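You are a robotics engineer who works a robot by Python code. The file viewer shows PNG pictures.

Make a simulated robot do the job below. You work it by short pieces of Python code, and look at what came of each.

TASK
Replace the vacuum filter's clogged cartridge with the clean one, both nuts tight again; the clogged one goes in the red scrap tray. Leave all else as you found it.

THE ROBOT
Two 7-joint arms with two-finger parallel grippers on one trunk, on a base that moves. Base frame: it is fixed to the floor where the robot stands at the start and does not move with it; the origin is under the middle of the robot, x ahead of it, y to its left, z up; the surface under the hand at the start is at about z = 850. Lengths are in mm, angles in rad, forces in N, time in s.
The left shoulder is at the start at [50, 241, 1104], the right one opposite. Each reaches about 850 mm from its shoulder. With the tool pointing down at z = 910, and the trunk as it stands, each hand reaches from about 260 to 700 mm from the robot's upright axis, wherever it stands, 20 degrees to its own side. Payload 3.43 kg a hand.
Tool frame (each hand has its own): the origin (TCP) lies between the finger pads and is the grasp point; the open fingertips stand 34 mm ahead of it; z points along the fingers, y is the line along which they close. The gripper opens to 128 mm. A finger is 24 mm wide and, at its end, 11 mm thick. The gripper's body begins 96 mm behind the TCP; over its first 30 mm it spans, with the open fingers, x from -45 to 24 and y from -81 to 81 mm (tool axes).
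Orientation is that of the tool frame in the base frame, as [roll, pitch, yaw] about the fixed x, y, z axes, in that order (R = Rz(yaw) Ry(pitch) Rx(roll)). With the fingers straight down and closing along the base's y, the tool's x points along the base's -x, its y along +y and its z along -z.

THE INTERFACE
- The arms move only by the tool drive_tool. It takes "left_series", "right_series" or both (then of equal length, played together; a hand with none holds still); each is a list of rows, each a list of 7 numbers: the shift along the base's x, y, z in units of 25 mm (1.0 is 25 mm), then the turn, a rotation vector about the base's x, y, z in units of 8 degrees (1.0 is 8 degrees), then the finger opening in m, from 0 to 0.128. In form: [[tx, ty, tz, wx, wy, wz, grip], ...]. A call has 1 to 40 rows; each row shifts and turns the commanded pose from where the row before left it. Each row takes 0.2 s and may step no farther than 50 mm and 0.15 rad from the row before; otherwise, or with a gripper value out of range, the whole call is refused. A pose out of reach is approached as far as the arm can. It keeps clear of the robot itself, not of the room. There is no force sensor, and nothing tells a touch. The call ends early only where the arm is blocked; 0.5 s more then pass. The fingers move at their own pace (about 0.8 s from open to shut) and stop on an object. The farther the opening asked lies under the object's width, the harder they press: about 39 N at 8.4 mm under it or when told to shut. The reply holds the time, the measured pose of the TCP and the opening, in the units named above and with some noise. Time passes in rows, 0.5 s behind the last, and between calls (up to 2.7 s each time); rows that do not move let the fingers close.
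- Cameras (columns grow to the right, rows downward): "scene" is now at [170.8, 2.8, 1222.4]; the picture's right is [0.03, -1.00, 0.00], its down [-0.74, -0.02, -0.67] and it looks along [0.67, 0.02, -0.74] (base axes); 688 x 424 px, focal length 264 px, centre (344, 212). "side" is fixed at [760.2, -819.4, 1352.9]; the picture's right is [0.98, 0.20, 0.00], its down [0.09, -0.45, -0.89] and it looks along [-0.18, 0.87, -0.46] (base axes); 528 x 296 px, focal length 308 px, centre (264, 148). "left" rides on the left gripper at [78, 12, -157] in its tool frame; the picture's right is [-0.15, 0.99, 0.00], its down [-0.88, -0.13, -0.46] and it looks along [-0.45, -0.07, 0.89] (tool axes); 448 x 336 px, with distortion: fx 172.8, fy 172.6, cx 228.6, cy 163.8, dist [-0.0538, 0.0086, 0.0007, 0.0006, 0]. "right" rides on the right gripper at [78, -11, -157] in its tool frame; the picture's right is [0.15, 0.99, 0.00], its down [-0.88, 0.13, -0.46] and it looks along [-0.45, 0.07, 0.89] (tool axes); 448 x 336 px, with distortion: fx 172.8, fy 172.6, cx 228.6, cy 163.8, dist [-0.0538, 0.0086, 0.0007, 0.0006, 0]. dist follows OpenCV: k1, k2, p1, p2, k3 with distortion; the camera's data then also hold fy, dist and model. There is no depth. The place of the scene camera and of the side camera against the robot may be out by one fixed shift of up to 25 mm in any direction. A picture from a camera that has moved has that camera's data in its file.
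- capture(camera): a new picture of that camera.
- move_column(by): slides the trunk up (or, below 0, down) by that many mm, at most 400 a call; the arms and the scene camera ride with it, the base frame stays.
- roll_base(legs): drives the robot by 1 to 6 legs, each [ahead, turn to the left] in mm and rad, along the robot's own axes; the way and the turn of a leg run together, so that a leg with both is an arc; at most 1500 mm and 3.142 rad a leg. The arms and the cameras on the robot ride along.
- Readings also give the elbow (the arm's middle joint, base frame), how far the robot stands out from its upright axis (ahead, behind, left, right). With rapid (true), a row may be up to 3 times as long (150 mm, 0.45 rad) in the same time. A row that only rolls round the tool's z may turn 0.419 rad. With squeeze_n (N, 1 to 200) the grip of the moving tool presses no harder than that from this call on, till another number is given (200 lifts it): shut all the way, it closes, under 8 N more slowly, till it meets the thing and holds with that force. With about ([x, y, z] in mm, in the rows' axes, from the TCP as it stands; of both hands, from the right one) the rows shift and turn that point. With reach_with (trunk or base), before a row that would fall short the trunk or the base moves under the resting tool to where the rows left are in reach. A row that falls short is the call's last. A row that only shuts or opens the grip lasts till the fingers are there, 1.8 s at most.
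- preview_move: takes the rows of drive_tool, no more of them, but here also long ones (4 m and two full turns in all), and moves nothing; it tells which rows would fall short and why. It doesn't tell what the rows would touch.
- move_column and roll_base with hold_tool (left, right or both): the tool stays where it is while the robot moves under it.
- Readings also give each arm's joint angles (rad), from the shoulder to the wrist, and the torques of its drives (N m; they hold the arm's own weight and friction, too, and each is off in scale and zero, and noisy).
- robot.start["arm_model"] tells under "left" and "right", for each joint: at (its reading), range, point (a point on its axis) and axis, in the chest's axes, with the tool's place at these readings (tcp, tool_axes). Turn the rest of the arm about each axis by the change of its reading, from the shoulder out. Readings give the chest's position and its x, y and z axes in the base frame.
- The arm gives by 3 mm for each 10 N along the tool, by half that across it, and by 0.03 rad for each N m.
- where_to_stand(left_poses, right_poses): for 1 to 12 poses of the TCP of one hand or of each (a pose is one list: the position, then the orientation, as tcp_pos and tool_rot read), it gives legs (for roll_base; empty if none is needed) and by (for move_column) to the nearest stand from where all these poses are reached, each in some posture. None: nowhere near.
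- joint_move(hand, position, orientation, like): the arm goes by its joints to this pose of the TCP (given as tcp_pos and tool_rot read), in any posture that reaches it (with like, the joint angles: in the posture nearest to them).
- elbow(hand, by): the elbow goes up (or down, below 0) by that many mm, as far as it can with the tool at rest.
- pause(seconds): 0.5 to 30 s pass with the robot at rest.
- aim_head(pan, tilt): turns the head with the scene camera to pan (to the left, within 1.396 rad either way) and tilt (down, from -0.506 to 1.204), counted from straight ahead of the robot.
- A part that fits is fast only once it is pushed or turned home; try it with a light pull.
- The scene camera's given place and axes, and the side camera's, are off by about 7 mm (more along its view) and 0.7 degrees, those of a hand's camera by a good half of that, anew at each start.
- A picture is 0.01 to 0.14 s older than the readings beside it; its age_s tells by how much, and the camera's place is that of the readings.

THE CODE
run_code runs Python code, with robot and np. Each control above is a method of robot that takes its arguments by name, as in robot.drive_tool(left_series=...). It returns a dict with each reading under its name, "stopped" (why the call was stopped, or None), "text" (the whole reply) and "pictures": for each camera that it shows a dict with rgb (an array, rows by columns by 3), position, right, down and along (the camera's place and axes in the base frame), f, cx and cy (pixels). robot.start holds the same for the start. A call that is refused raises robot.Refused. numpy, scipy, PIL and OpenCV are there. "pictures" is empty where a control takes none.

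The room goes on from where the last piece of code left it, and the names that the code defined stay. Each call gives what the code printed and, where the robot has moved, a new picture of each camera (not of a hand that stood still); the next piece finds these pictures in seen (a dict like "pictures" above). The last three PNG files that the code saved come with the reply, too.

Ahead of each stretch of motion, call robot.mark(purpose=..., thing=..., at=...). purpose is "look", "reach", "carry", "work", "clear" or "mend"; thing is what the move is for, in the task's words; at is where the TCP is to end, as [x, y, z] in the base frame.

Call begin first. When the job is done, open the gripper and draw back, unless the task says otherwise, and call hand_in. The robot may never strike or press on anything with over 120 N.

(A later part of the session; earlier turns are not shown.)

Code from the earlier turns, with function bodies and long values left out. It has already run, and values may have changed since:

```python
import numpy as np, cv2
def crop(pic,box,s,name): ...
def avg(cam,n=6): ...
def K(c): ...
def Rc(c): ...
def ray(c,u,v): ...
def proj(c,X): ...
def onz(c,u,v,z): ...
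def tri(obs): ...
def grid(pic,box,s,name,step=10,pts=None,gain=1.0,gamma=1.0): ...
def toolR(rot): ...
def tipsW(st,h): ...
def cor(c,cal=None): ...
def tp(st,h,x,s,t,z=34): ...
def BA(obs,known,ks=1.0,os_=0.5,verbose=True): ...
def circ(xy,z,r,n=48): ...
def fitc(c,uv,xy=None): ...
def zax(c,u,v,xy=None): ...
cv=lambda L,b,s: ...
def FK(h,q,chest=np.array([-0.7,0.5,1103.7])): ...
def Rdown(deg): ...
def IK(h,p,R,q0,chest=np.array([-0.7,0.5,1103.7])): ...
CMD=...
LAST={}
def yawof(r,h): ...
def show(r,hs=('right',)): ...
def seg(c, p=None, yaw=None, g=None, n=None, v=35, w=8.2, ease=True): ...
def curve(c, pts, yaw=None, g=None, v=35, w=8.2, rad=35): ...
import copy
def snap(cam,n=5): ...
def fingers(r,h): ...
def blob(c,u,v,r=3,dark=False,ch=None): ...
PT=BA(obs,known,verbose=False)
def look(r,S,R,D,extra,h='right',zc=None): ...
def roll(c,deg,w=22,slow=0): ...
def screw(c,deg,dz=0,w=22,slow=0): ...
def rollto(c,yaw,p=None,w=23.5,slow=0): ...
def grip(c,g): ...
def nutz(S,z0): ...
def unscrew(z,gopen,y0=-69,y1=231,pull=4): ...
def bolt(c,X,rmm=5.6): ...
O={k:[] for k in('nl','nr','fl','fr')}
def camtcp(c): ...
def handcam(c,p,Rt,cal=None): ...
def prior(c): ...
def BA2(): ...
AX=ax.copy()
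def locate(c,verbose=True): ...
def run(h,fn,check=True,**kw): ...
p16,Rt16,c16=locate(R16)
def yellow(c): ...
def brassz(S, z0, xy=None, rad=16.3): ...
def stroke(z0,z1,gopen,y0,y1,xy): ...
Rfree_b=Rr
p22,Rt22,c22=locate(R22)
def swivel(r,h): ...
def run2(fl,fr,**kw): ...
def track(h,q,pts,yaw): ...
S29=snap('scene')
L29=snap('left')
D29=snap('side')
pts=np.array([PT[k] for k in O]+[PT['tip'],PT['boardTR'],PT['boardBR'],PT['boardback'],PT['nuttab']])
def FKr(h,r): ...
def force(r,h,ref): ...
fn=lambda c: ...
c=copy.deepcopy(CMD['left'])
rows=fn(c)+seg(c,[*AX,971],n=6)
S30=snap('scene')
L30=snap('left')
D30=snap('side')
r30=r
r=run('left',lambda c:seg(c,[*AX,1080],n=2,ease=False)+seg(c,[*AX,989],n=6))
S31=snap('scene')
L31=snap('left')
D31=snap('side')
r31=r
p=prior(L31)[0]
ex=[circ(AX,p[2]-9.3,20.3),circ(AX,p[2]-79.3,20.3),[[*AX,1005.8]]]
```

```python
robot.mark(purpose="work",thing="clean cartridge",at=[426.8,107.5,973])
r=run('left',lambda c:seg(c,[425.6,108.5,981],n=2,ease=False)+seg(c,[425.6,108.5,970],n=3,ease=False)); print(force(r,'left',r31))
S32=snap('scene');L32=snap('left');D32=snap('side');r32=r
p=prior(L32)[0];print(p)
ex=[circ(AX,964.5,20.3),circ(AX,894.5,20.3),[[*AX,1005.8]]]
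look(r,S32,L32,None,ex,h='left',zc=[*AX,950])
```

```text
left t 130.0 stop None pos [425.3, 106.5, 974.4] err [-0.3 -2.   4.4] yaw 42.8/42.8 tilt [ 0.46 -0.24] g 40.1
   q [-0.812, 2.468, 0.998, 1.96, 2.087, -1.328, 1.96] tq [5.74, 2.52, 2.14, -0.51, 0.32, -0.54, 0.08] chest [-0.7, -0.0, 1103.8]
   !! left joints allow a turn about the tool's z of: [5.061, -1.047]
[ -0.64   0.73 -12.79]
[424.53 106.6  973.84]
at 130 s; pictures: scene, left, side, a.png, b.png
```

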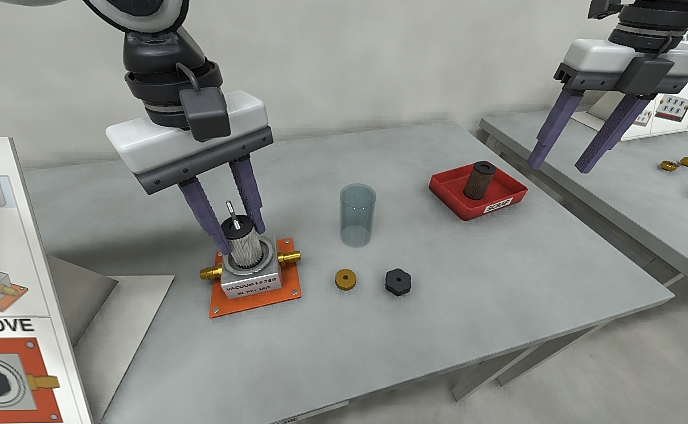

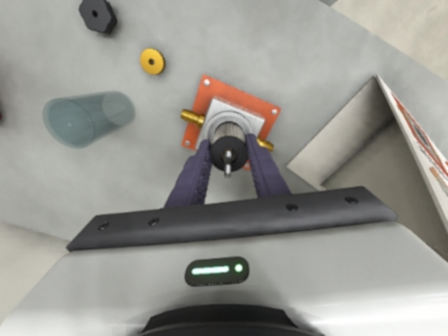

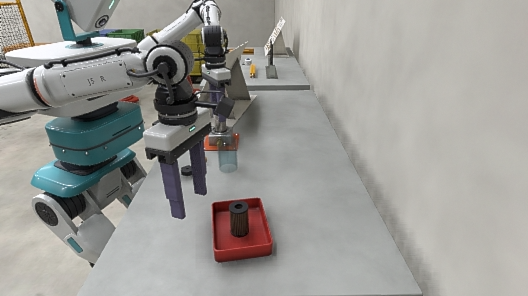

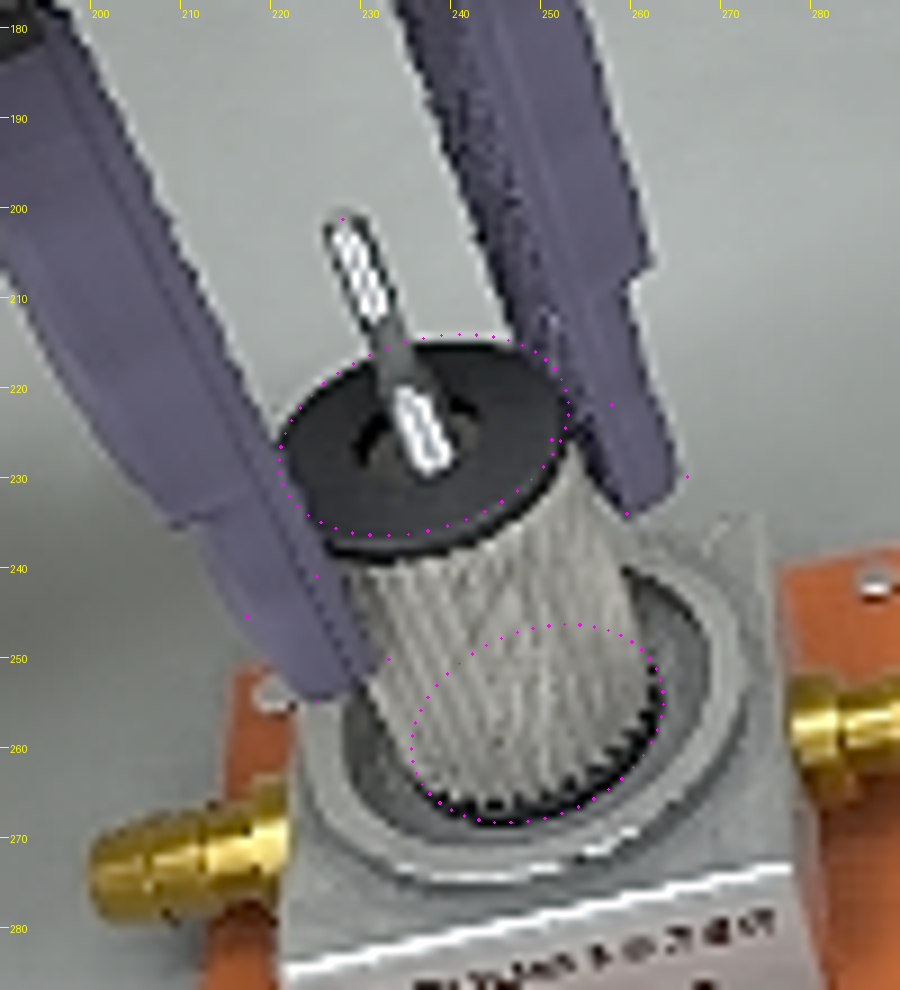

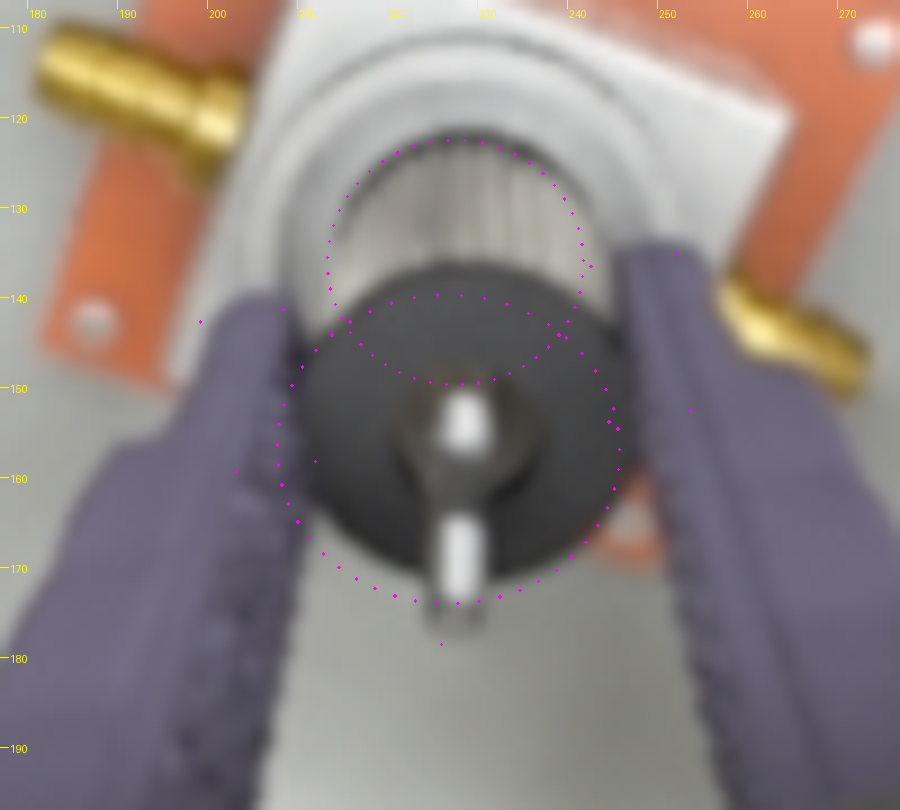

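```python
robot.mark(purpose="clear",thing="clean cartridge",at=[365,265,1192])
r=run('left',lambda c:seg(c,[425.8,107.8,973],n=1)+grip(c,0.066)+seg(c,[426,108,1015],n=2,ease=False)+curve(c,[[426,110,1090],[405,165,1192],[365,265,1192]],yaw=0,v=30,rad=40))
S33=snap('scene')
r=robot.roll_base(legs=[[0,0.195]]); print(r['text']); LAST['r']=r
S34=snap('scene');D34=snap('side');R34=snap('right')
print([ (k,np.round(proj(cor(S34),PT[k])[0]-bolt(S34,PT[k]),1)) for k in O if bolt(S34,PT[k])])
grid(S34,(265,180,355,275),10,'a.png',10,proj(cor(S34),np.vstack([circ(AX,964.5,20.3),circ(AX,894.5,20.3),[[*AX,1005.8]]])),gamma=0.8)
grid(S34,(380,170,490,325),7,'b.png',10,proj(cor(S34),np.vstack([circ(p22,859.5,16.3),circ(p16,949.3,28.3),circ(PT['nuttab'],869.2,20.5)])),gamma=0.8)
```

```text
left t 133.7 stop None pos [365.5, 266.1, 1193.3] err [0.5 1.1 1.3] yaw -0.2/0.0 tilt [-0.17 -0.09] g 65.9
   q [-0.258, 2.182, 0.986, 1.723, 2.342, -2.014, 0.881] tq [6.13, 5.89, 4.86, -3.54, -0.01, -0.08, 0.07] chest [-0.0, 0.3, 1104.0]
   !! left joints allow a turn about the tool's z of: [3.84, -2.443]
clock: 135.1
left_tcp_pos: [306.1, 333.1, 1193.3]
left_tool_rot: [-3.137, 0.0, -2.947]
left_grip_width: 65.9
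left_joint angles: [-0.257, 2.18, 0.986, 1.721, 2.34, -2.016, 0.88]
left_joint torques: [5.4, 7.22, 4.58, -3.05, 0.04, -0.08, 0.14]
left_elbow: [88.7, 491.3, 1286.4]
right_tcp_pos: [605.7, -276.7, 1004.3]
right_tool_rot: [3.141, 0.001, 0.039]
right_grip_width: 65.6
right_joint angles: [1.864, 0.552, -1.679, 0.915, 1.74, -1.759, -2.779]
right_joint torques: [15.4, -1.28, 3.94, -1.41, -0.2, 0.32, 0.03]
right_elbow: [327.9, -375.8, 1181.0]
trunk travel left (down, up): [-276.0, 126.0]
robot x, y, heading: [-4.2, -1.0, 0.04]
stands out: [696.0, 280.0, 558.0, 447.0]
chest position: [-0.2, 0.5, 1104.0]
chest axes: [[0.9993, 0.0375, 0.0], [-0.0375, 0.9993, -0.0002], [0.0, 0.0002, 1.0]]
head pan, tilt: [0.119, 0.761]
[('nl', array([-0. ,  0.1])), ('nr', array([ 0. , -0.2])), ('fl', array([-0.,  0.])), ('fr', array([-0.,  0.]))]
at 135 s; pictures: scene, right, left, side, a.png, b.png
```

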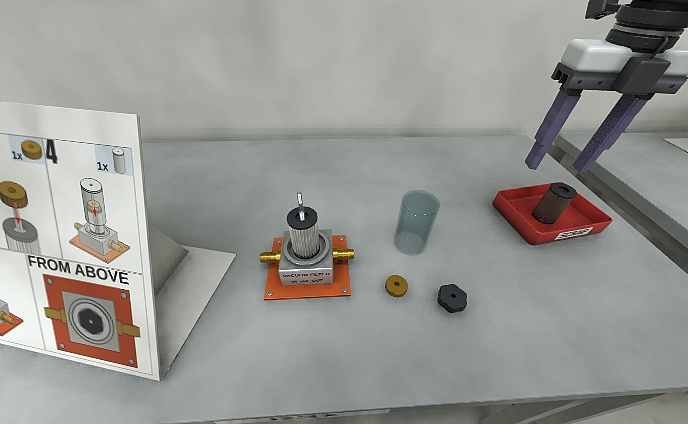

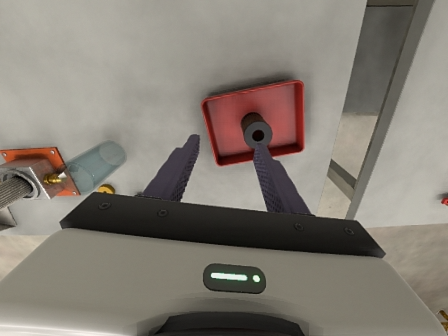

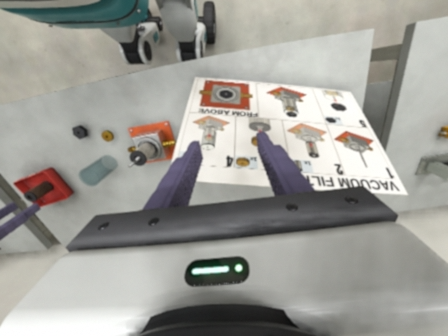

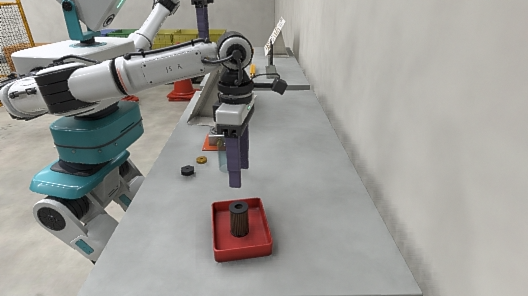

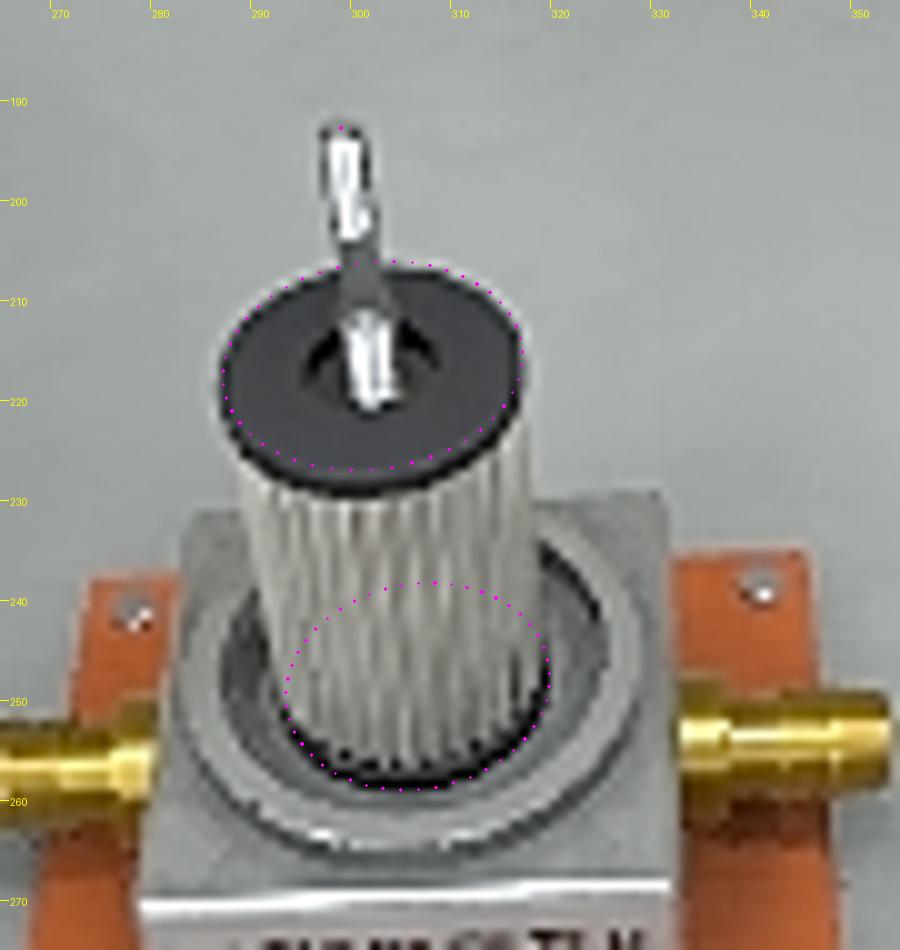

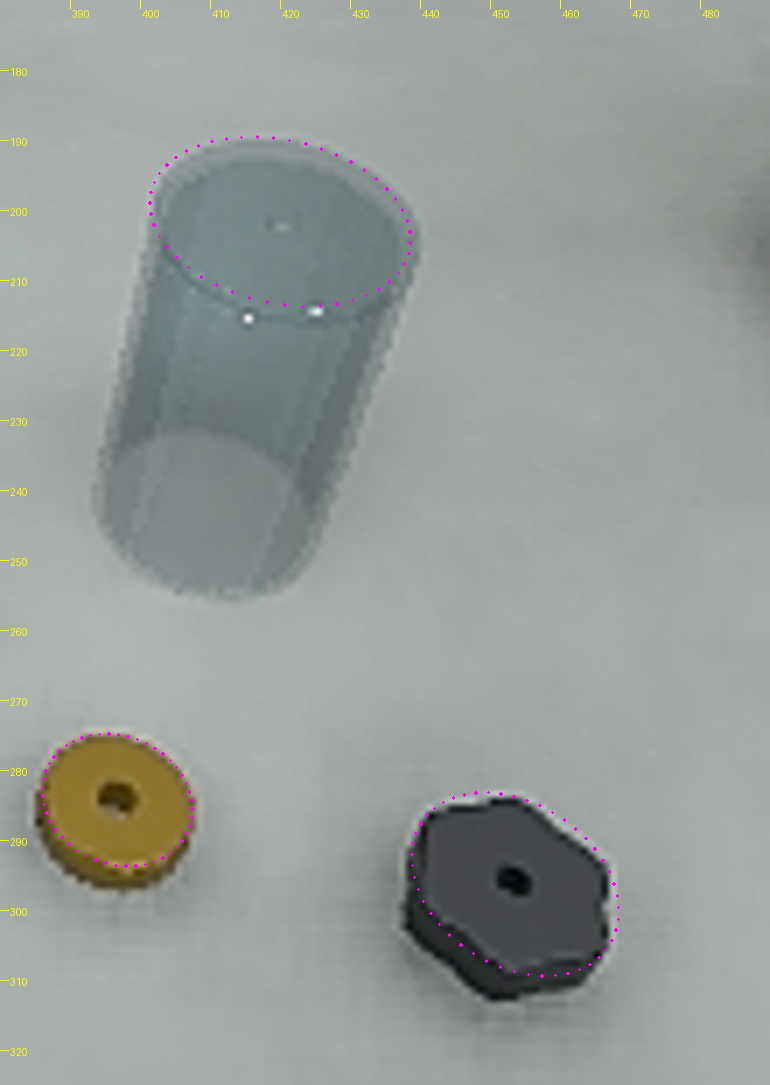

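```python
CMD['right'].update(p=np.array([605.9,-276.0,1004.5]),yaw=182.3); CMD['left'].update(p=np.array(r['left_tcp_pos']),yaw=11.1)
BR=onz(cor(S34),*blob(S34,396.6,283.9,3,True),859.5); print(BR,p22)
robot.mark(purpose="reach",thing="brass nut",at=[408.8,-36.1,885.3])
r=run('right',lambda c:curve(c,[[425,-70,1000],[409.3,-35.5,960],[409.3,-35.5,903]],yaw=215,g=0.05,v=26,rad=50))
S35=snap('scene');R35=snap('right');p,Rt,c35=locate(R35)
def circfit(cam,img,X0,rad,fn,ang=None,dz=False,sign=1,d=1.3):
    # centre of a level circle whose edge is a step in fn(image), by maximising the edge strength
    Y=cv2.GaussianBlur(fn(img).astype(np.float32),(0,0),0.6); a=np.linspace(0,2*np.pi,60,endpoint=False) if ang is None else np.radians(ang)
    def sc(x):
        s=[]
        for rr in(rad-d,rad+d):
            uv=proj(cam,np.c_[X0[0]+x[0]+rr*np.cos(a),X0[1]+x[1]+rr*np.sin(a),np.full(len(a),X0[2])]).astype(np.float32)-.5
            s.append(cv2.remap(Y,uv[:,0:1].copy(),uv[:,1:2].copy(),cv2.INTER_CUBIC).mean())
        return sign*(s[0]-s[1])
    g=np.arange(-4,4.01,0.25); V=np.array([[sc((x,y)) for y in g] for x in g]); w=np.clip(V-0.85*V.max(),0,None)
    return np.array([X0[0]+(w.sum(1)*g).sum()/w.sum(),X0[1]+(w.sum(0)*g).sum()/w.sum(),X0[2]])
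Xh=circfit(c35,R35,[408.8,-36.1,859.5],16.5,yellow); print('brass by hand cam',Xh)
grid(R35,(185,105,275,185),10,'a.png',10,proj(c35,np.vstack([circ(Xh,859.5,16.5),[Xh]])))
```

```text
[409.29 -36.31 859.5 ] [408.93 -36.11 884.8 ]
right t 138.5 stop None pos [408.6, -35.9, 902.1] err [-0.7 -0.4 -0.9] yaw -145.1/-145.0 tilt [-0.06 -0.22] g 49.8
   q [1.749, 0.4, -1.667, 1.82, 1.724, -1.508, -2.304] tq [12.35, 0.05, 5.36, -1.23, -0.26, 0.36, 0.07] chest [-1.0, 0.1, 1105.8]
   !! right joints allow a turn about the tool's z of: [5.76, -0.698]
located [407.06 -36.7  902.43] prior [407.62 -36.03 901.99] tilt [-0.09 -0.19] bolts 2 res 0.15
brass by hand cam [408.64 -36.59 859.5 ]
at 139 s; pictures: scene, right, side, a.png
```

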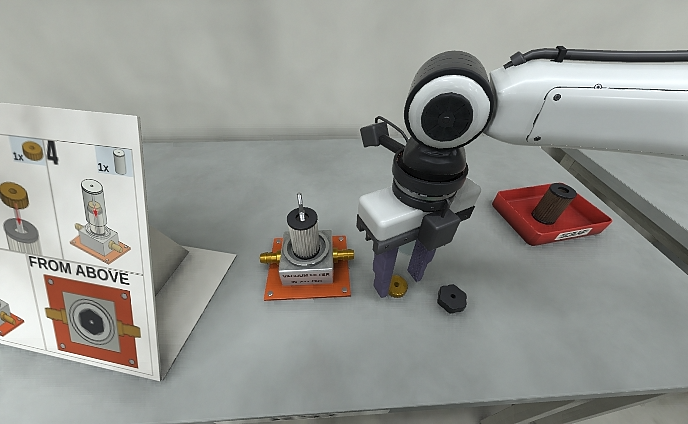

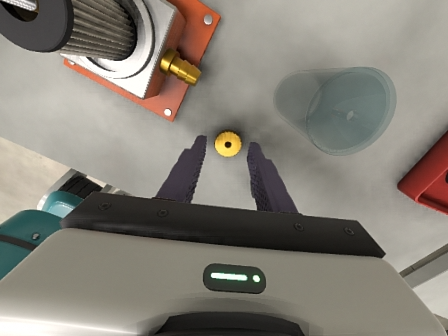

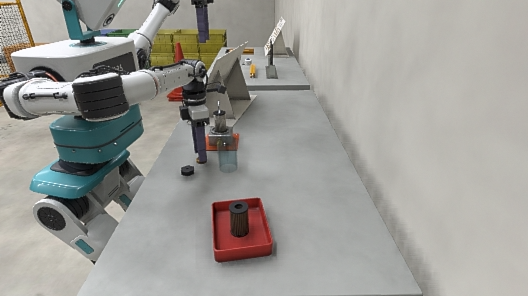

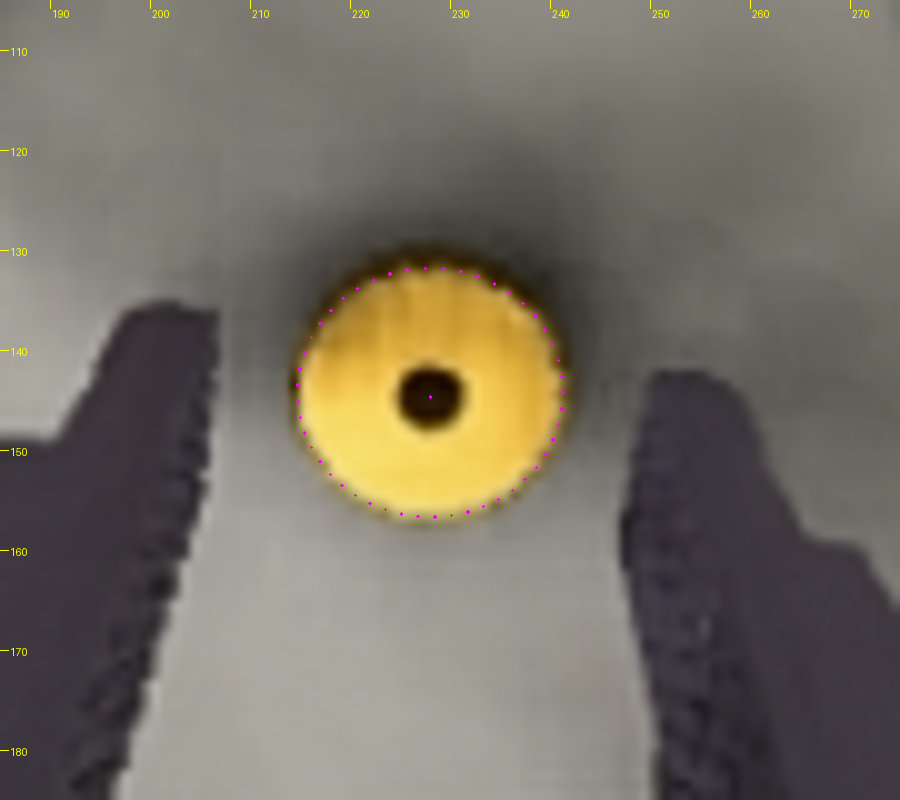

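```python
r=run('right',lambda c:seg(c,[410.2,-35.5,886.0],n=3)+grip(c,0.0),squeeze_n=200)
R36=snap('right');p36,Rt36,c36=locate(R36)
Xh=circfit(c36,R36,[408.8,-36.1,859.5],16.5,yellow,ang=np.r_[np.arange(-10,81,6),np.arange(170,261,6)]); NB=Rt36.T@(Xh-p36); print('nut in tool',NB, blob(R36,227,150,4,True))
robot.mark(purpose="carry",thing="brass nut",at=[426.8,107.5,1006])
r=run('right',lambda c:curve(c,[[410,-35,975],[420,45,1066],[427.6,108.2,1066],[427.6,108.2,1048]],yaw=231,v=22,rad=30))
S37=snap('scene');R37=snap('right');D37=snap('side');r37=r;p37,Rt37,c37=locate(R37)
Xn=p37+Rt37@NB; print('nut top centre',Xn,'off',Xn[:2]-AX, blob(R37,227,150,4,True))
Xs=circfit(cor(S37),S37,Xn,16.5,yellow,ang=np.r_[np.arange(-20,60,5)]); print('by scene',Xs)
look(r,S37,R37,D37,[circ(AX,Xn[2],16.5),circ(AX,Xn[2]-10.3,16.5),[[*AX,1005.8],[*AX,Xn[2]]]],zc=[*AX,1010])
```

```text
right t 140.4 stop None pos [409.6, -37.3, 886.2] err [-0.6 -1.8  0.2] yaw -145.2/-145.0 tilt [-0.06 -0.22] g 32.7
   q [1.719, 0.4, -1.684, 1.824, 1.691, -1.487, -2.3] tq [12.85, 0.16, 5.6, -1.4, -0.22, 0.28, 0.02] chest [-1.0, 0.1, 1105.8]
   !! right joints allow a turn about the tool's z of: [5.76, -0.698]
located [407.82 -37.42 886.58] prior [408.55 -36.91 886.46] tilt [-0.11 -0.26] bolts 2 res 0.06
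nut in tool [ 1.03  0.23 27.08] (227.28263307052197, 150.03822800687)
right t 143.4 stop None pos [429.3, 107.1, 1048.6] err [ 1.7 -1.1  0.6] yaw -129.2/-129.0 tilt [0.24 0.25] g 32.7
   q [1.962, -0.115, -1.499, 1.127, 1.911, -1.749, -2.704] tq [12.48, 2.92, 4.92, -2.41, -0.28, 0.4, -0.01] chest [-0.9, -0.1, 1105.4]
   !! right joints allow a turn about the tool's z of: [5.061, -0.349]
located [ 428.28  107.6  1047.73] prior [ 428.47  107.95 1047.59] tilt [0.23 0.21] bolts 3 res 0.08
nut top centre [ 429.22  108.35 1020.66] off [2.43 0.8 ] (227.36952232990555, 150.41904022095633)
by scene [ 430.68  109.55 1020.66]
at 143 s; pictures: scene, right, side, a.png, b.png, c.png
```

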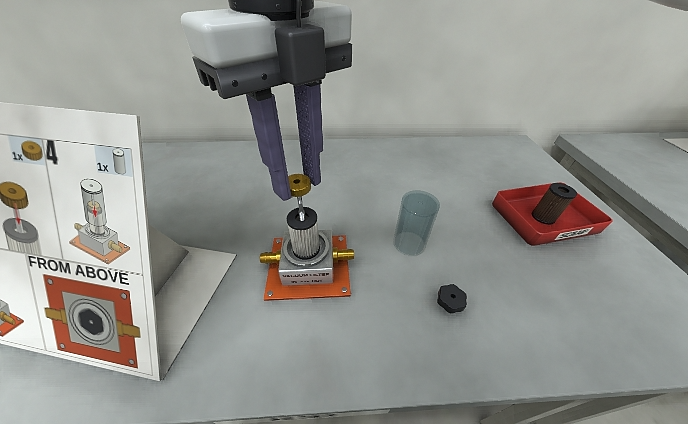

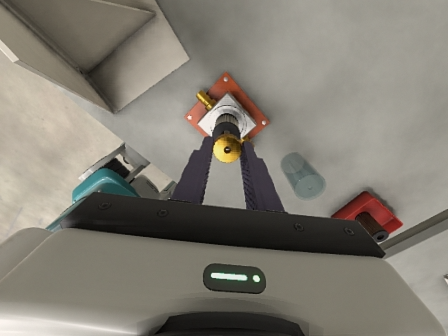

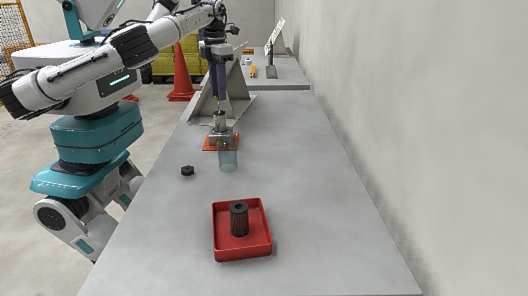

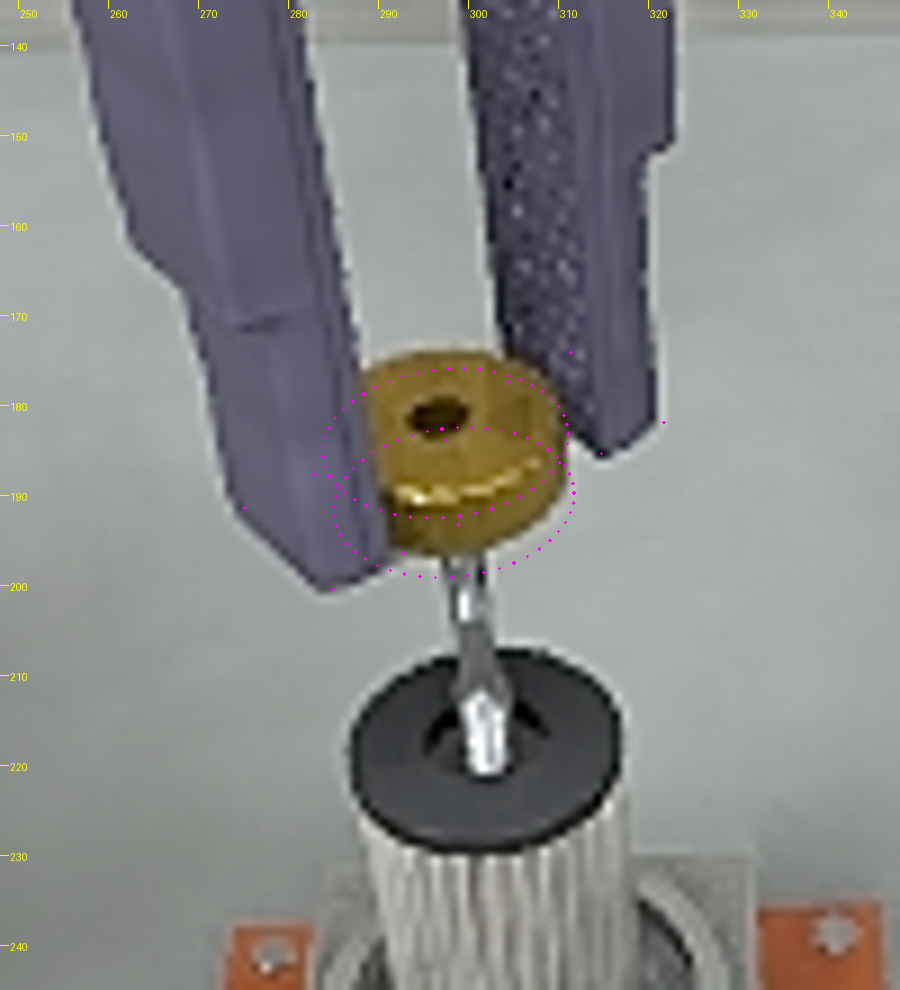

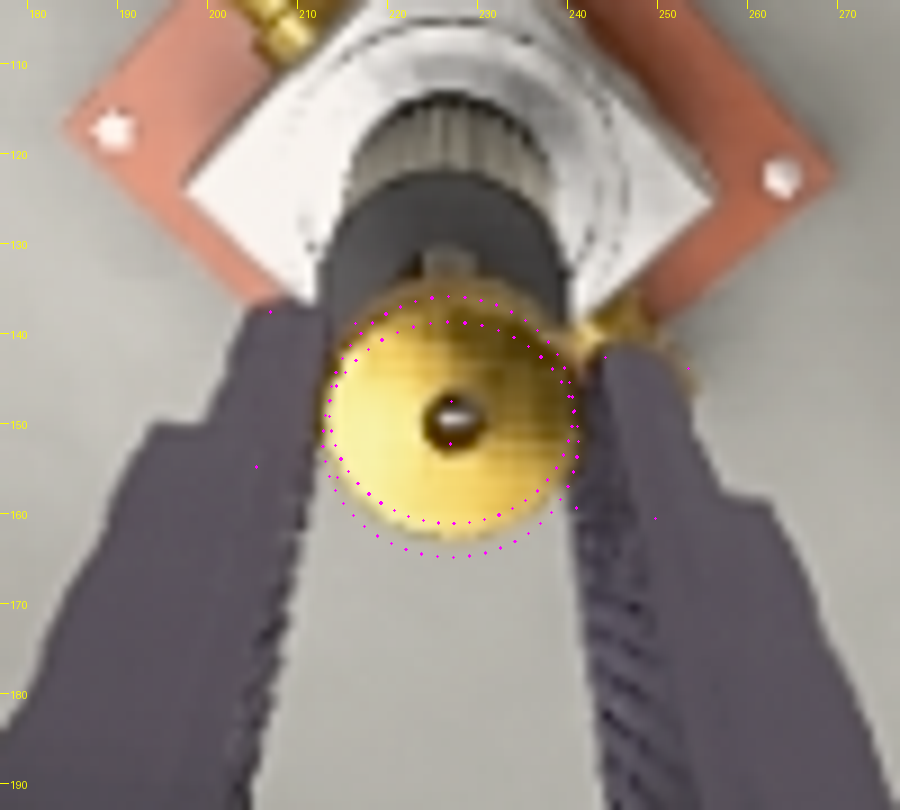

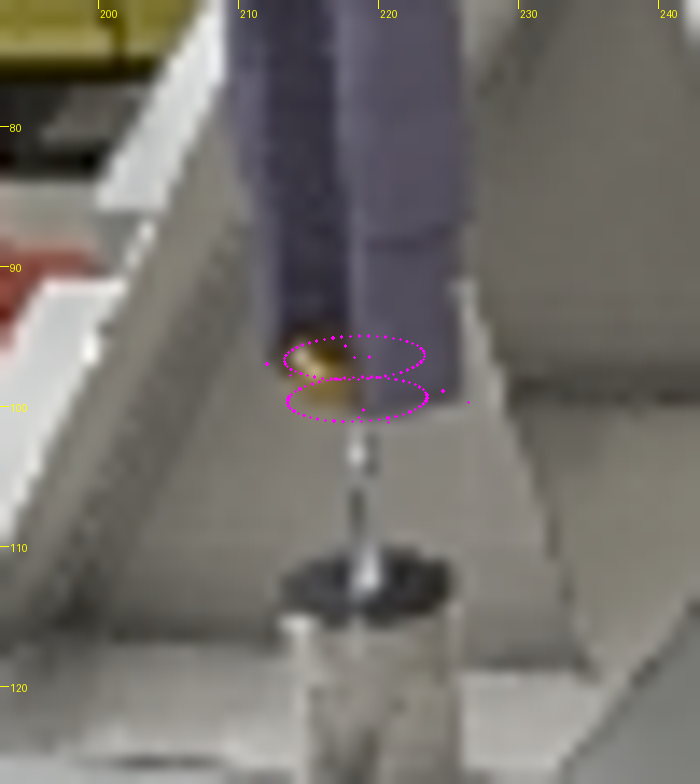

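```python
def scam(S):
    # scene camera, nudged onto the plate's bolts
    c=cor(S); ob=[(PT[k],bolt(S,PT[k])) for k in O]; ob=[(X,b) for X,b in ob if b]
    e=np.mean([proj(c,X)[0]-b for X,b in ob],0); return c,e
cs,e=scam(S37); print(e)
uv=blob(S37,296.7,181.1,3,True); print(uv)
X,res=tri([(cs,*uv),(c37,227.4,149.8)]); print(X,res,'off',X[:2]-AX,'in tool',Rt37.T@(X-p37))
# same measure on the freed nut while it still sat on the rod
pf,Rf,cf=locate(Rfree_b); print(circfit(cf,Rfree_b,[*AX,983.8],16.5,yellow,ang=np.r_[np.arange(10,91,6),np.arange(190,271,6)]))
print(circfit(c37,R37,X,16.5,yellow,ang=np.r_[np.arange(10,91,6),np.arange(190,271,6)]))
```

```text
[ 0.02 -0.04]
(296.74093571182493, 181.4100335263127)
[ 429.5   109.14 1022.35] [array([ 0.07, -0.01]), array([-0.07, -0.04])] off [2.7 1.6] in tool [ 1.83 -0.06 25.39]
located [ 427.03  106.93 1009.37] prior [ 427.53  106.33 1009.31] tilt [-0.07  0.01] bolts 3 res 0.18
[426.85 106.77 983.8 ]
[ 429.8   109.41 1022.35]
at 143 s; pictures: none, as the robot has not moved
```

```python
def nutpos(S,R_,Xg,uvh):
    p,Rt,c=locate(R_); cs,e=scam(S); u,v=proj(cs,Xg)[0]; uv=blob(S,u,v,3,True); uv=blob(S,*uv,3,True)
    X,res=tri([(cs,uv[0]+e[0],uv[1]+e[1]),(c,*uvh)]); print('hole',X,'off',X[:2]-AX,np.round(res,2).tolist(),'tool',Rt.T@(X-p)); return X,p,Rt,c
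r=run('right',lambda c:seg(c,c['p']+[-2.7,-1.5,-4],n=2,ease=False))
S38=snap('scene');R38=snap('right');r38=r
X,p,Rt,c38=nutpos(S38,R38,[*AX,1018.3],(227.4,149.8))
look(r,S38,R38,None,[circ(AX,X[2],16.5),[[*AX,1005.8],[*AX,X[2]]]],zc=[*AX,1010])
```

```text
right t 144.0 stop None pos [425.2, 105.9, 1043.8] err [ 0.3 -0.8 -0.2] yaw -129.2/-129.0 tilt [0.24 0.25] g 32.7
   q [1.955, -0.099, -1.499, 1.168, 1.911, -1.74, -2.681] tq [12.43, 2.75, 4.62, -2.84, -0.19, 0.28, 0.01] chest [-1.0, 0.1, 1105.4]
   !! right joints allow a turn about the tool's z of: [5.236, -0.349]
located [ 423.92  105.87 1043.68] prior [ 423.73  106.37 1043.68] tilt [0.24 0.22] bolts 2 res 0.12
hole [ 425.16  107.16 1018.03] off [-1.64 -0.39] [[-0.06, 0.02], [0.07, 0.04]] tool [ 1.64  0.13 25.65]
at 144 s; pictures: scene, right, side, a.png, b.png
```

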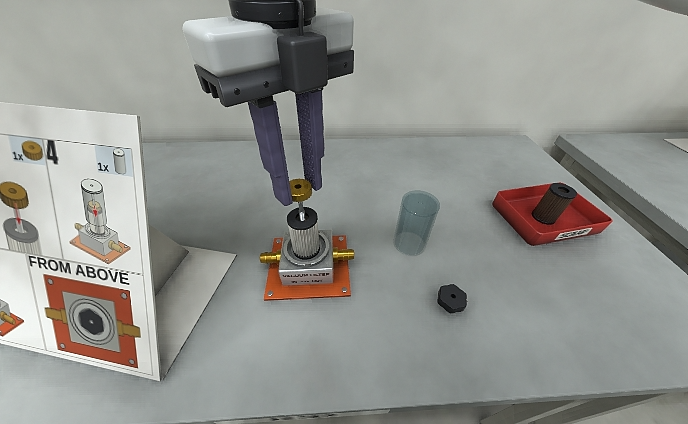

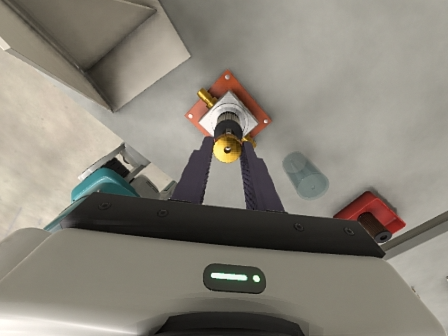

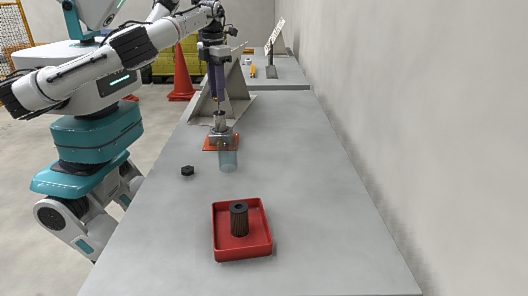

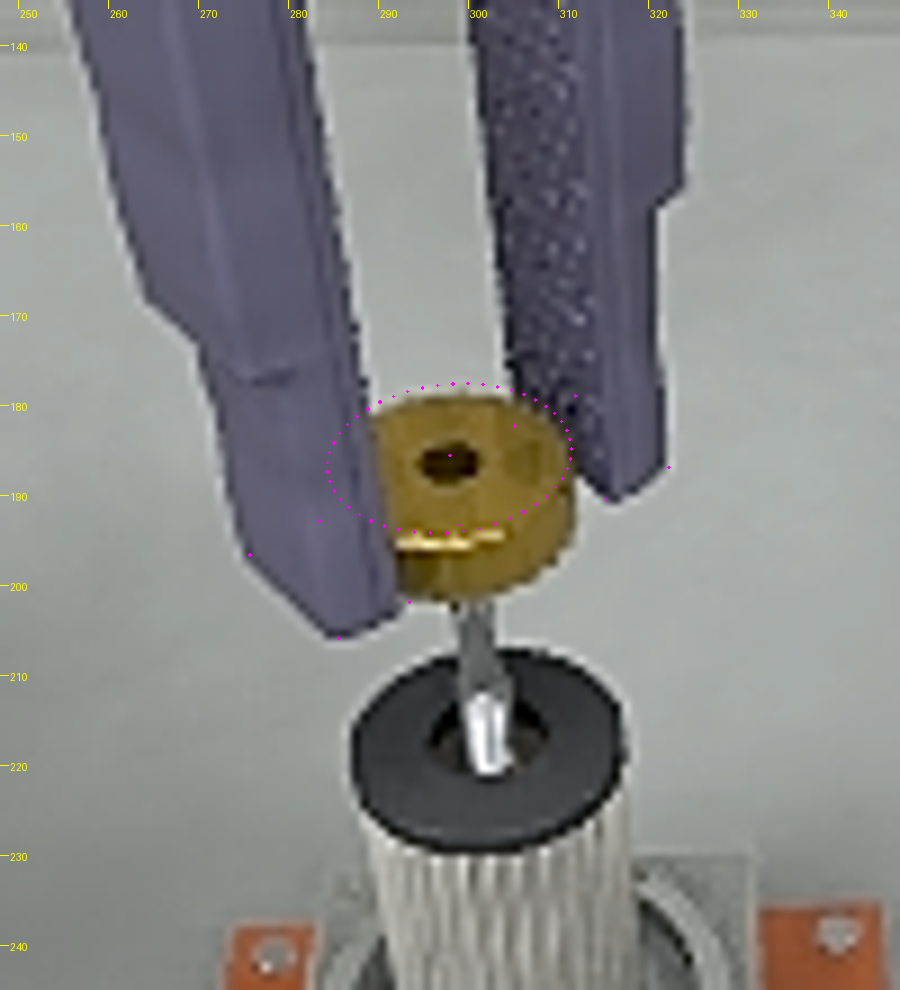

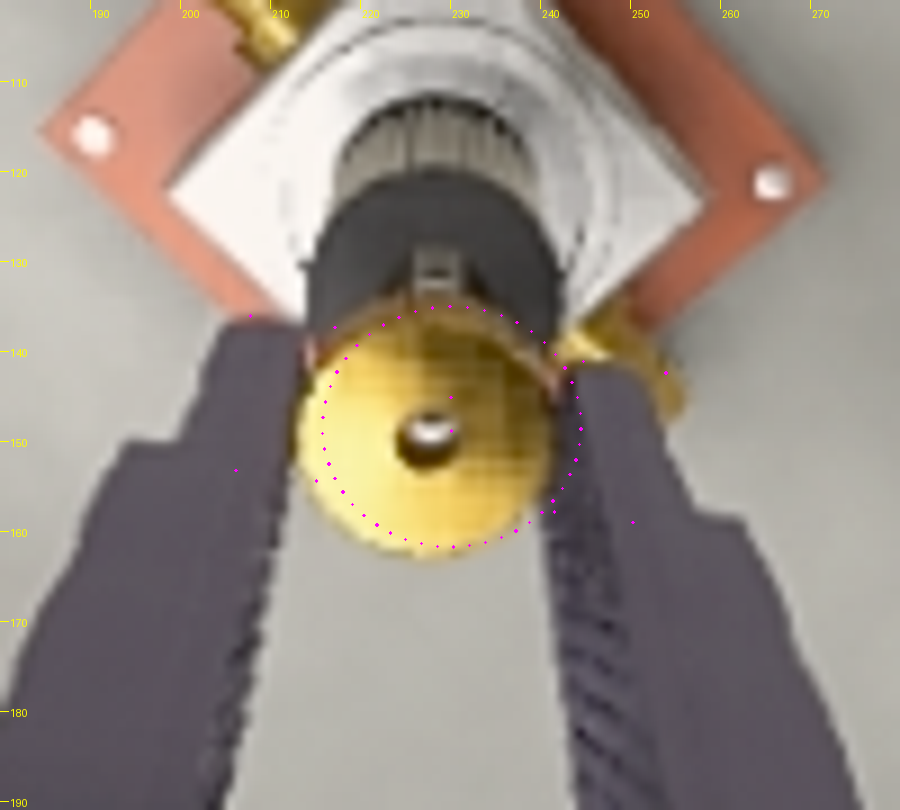

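```python
r=run('right',lambda c:seg(c,c['p']+[0.9,0.3,-1],n=1)+seg(c,c['p']+[0,0,-7],n=2,ease=False)); print(force(r,'right',r38))
S39=snap('scene');R39=snap('right');r39=r
X,p,Rt,c39=nutpos(S39,R39,[*AX,1010.3],(227.4,149.8))
look(r,S39,R39,None,[circ(AX,X[2],16.5),[[*AX,1005.8],[*AX,X[2]]]],zc=[*AX,1005])
```

```text
right t 144.9 stop None pos [426.1, 105.6, 1037.6] err [ 0.3 -1.4  1.6] yaw -129.1/-129.0 tilt [0.26 0.38] g 32.7
   q [1.941, -0.093, -1.503, 1.183, 1.901, -1.728, -2.674] tq [12.48, 2.73, 4.68, -2.24, 0.02, 0.02, 0.02] chest [-0.8, 0.2, 1105.4]
   !! right joints allow a turn about the tool's z of: [5.236, -0.349]
[-1.67 -1.27  0.34]
located [ 424.69  104.89 1037.02] prior [ 425.63  105.32 1036.83] tilt [0.3  0.33] bolts 3 res 0.11
hole [ 425.72  106.43 1011.01] off [-1.08 -1.11] [[0.21, -0.09], [-0.2, -0.12]] tool [ 1.64 -0.19 26.02]
at 145 s; pictures: scene, right, side, a.png, b.png
```

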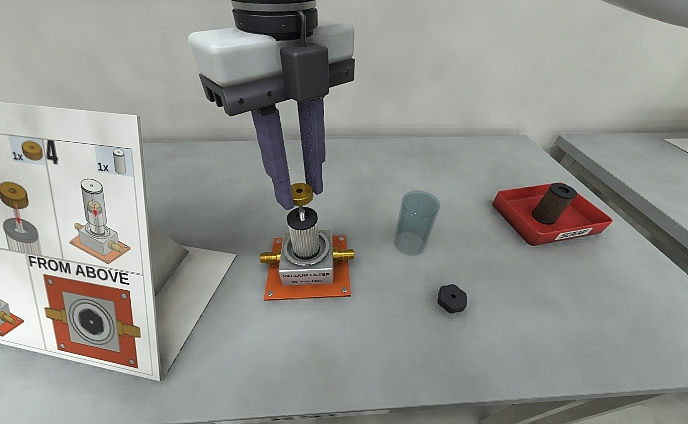

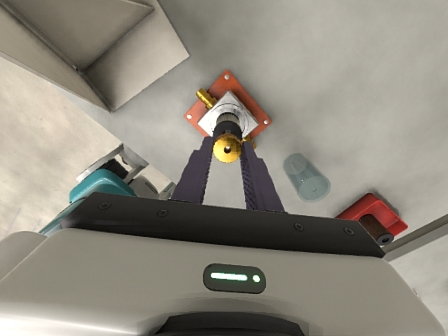

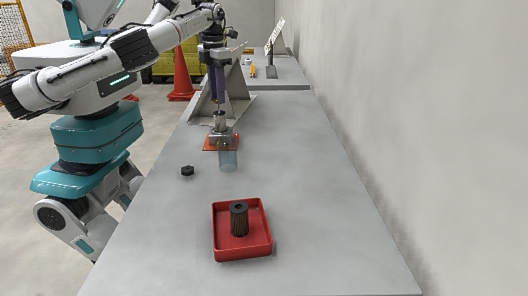

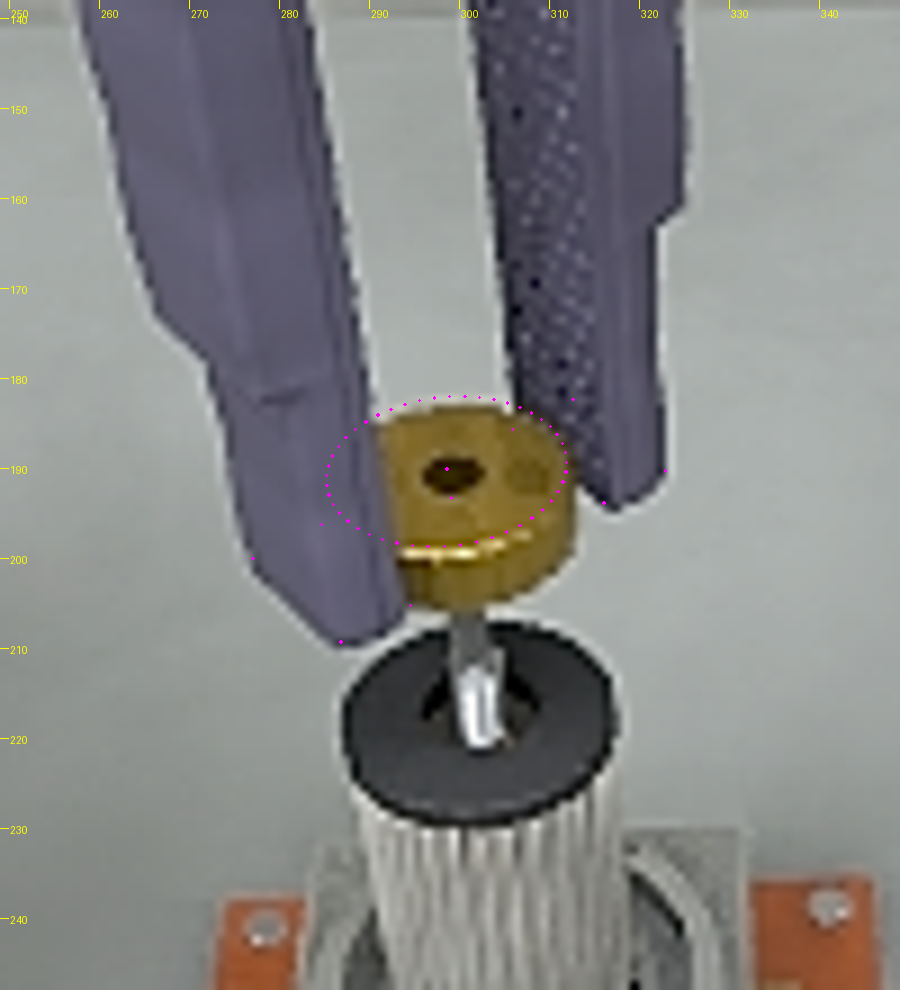

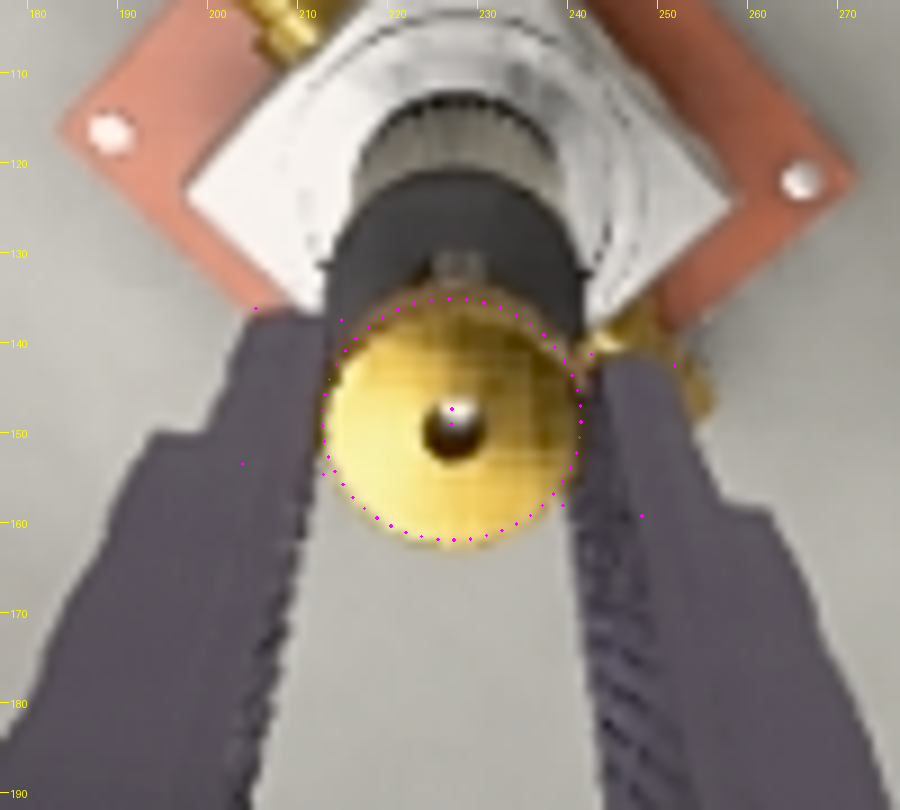

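```python
r=run('right',lambda c:seg(c,[426.3,107.7,1026],n=2,ease=False)+seg(c,[426.3,107.7,1002.5],n=4,ease=False)); print(force(r,'right',r38))
S40=snap('scene');R40=snap('right');r40=r
p,Rt,c40=locate(R40); print('nut z',brassz(S40,981), p+Rt@[1.65,0,25.7])
look(r,S40,R40,None,[circ(AX,p[2]-25.7,16.5),[[*AX,1005.8]]],zc=[*AX,980])
```

```text
right t 146.6 stop None pos [426.8, 107.5, 1004.9] err [ 0.5 -0.2  2.4] yaw -129.3/-129.0 tilt [0.47 0.06] g 32.7
   q [1.906, -0.086, -1.548, 1.229, 1.88, -1.672, -2.655] tq [10.74, 0.77, 4.01, -1.6, 0.15, 0.73, 0.06] chest [0.3, 0.5, 1103.3]
   !! right joints allow a turn about the tool's z of: [5.061, -0.349]
[-2.14  2.26 -4.39]
located [ 425.71  106.43 1004.59] prior [ 425.9   106.75 1004.52] tilt [0.44 0.05] bolts 3 res 0.12
nut z 979.1669457992164 [426.95 107.73 978.9 ]
at 147 s; pictures: scene, right, side, a.png, b.png
```

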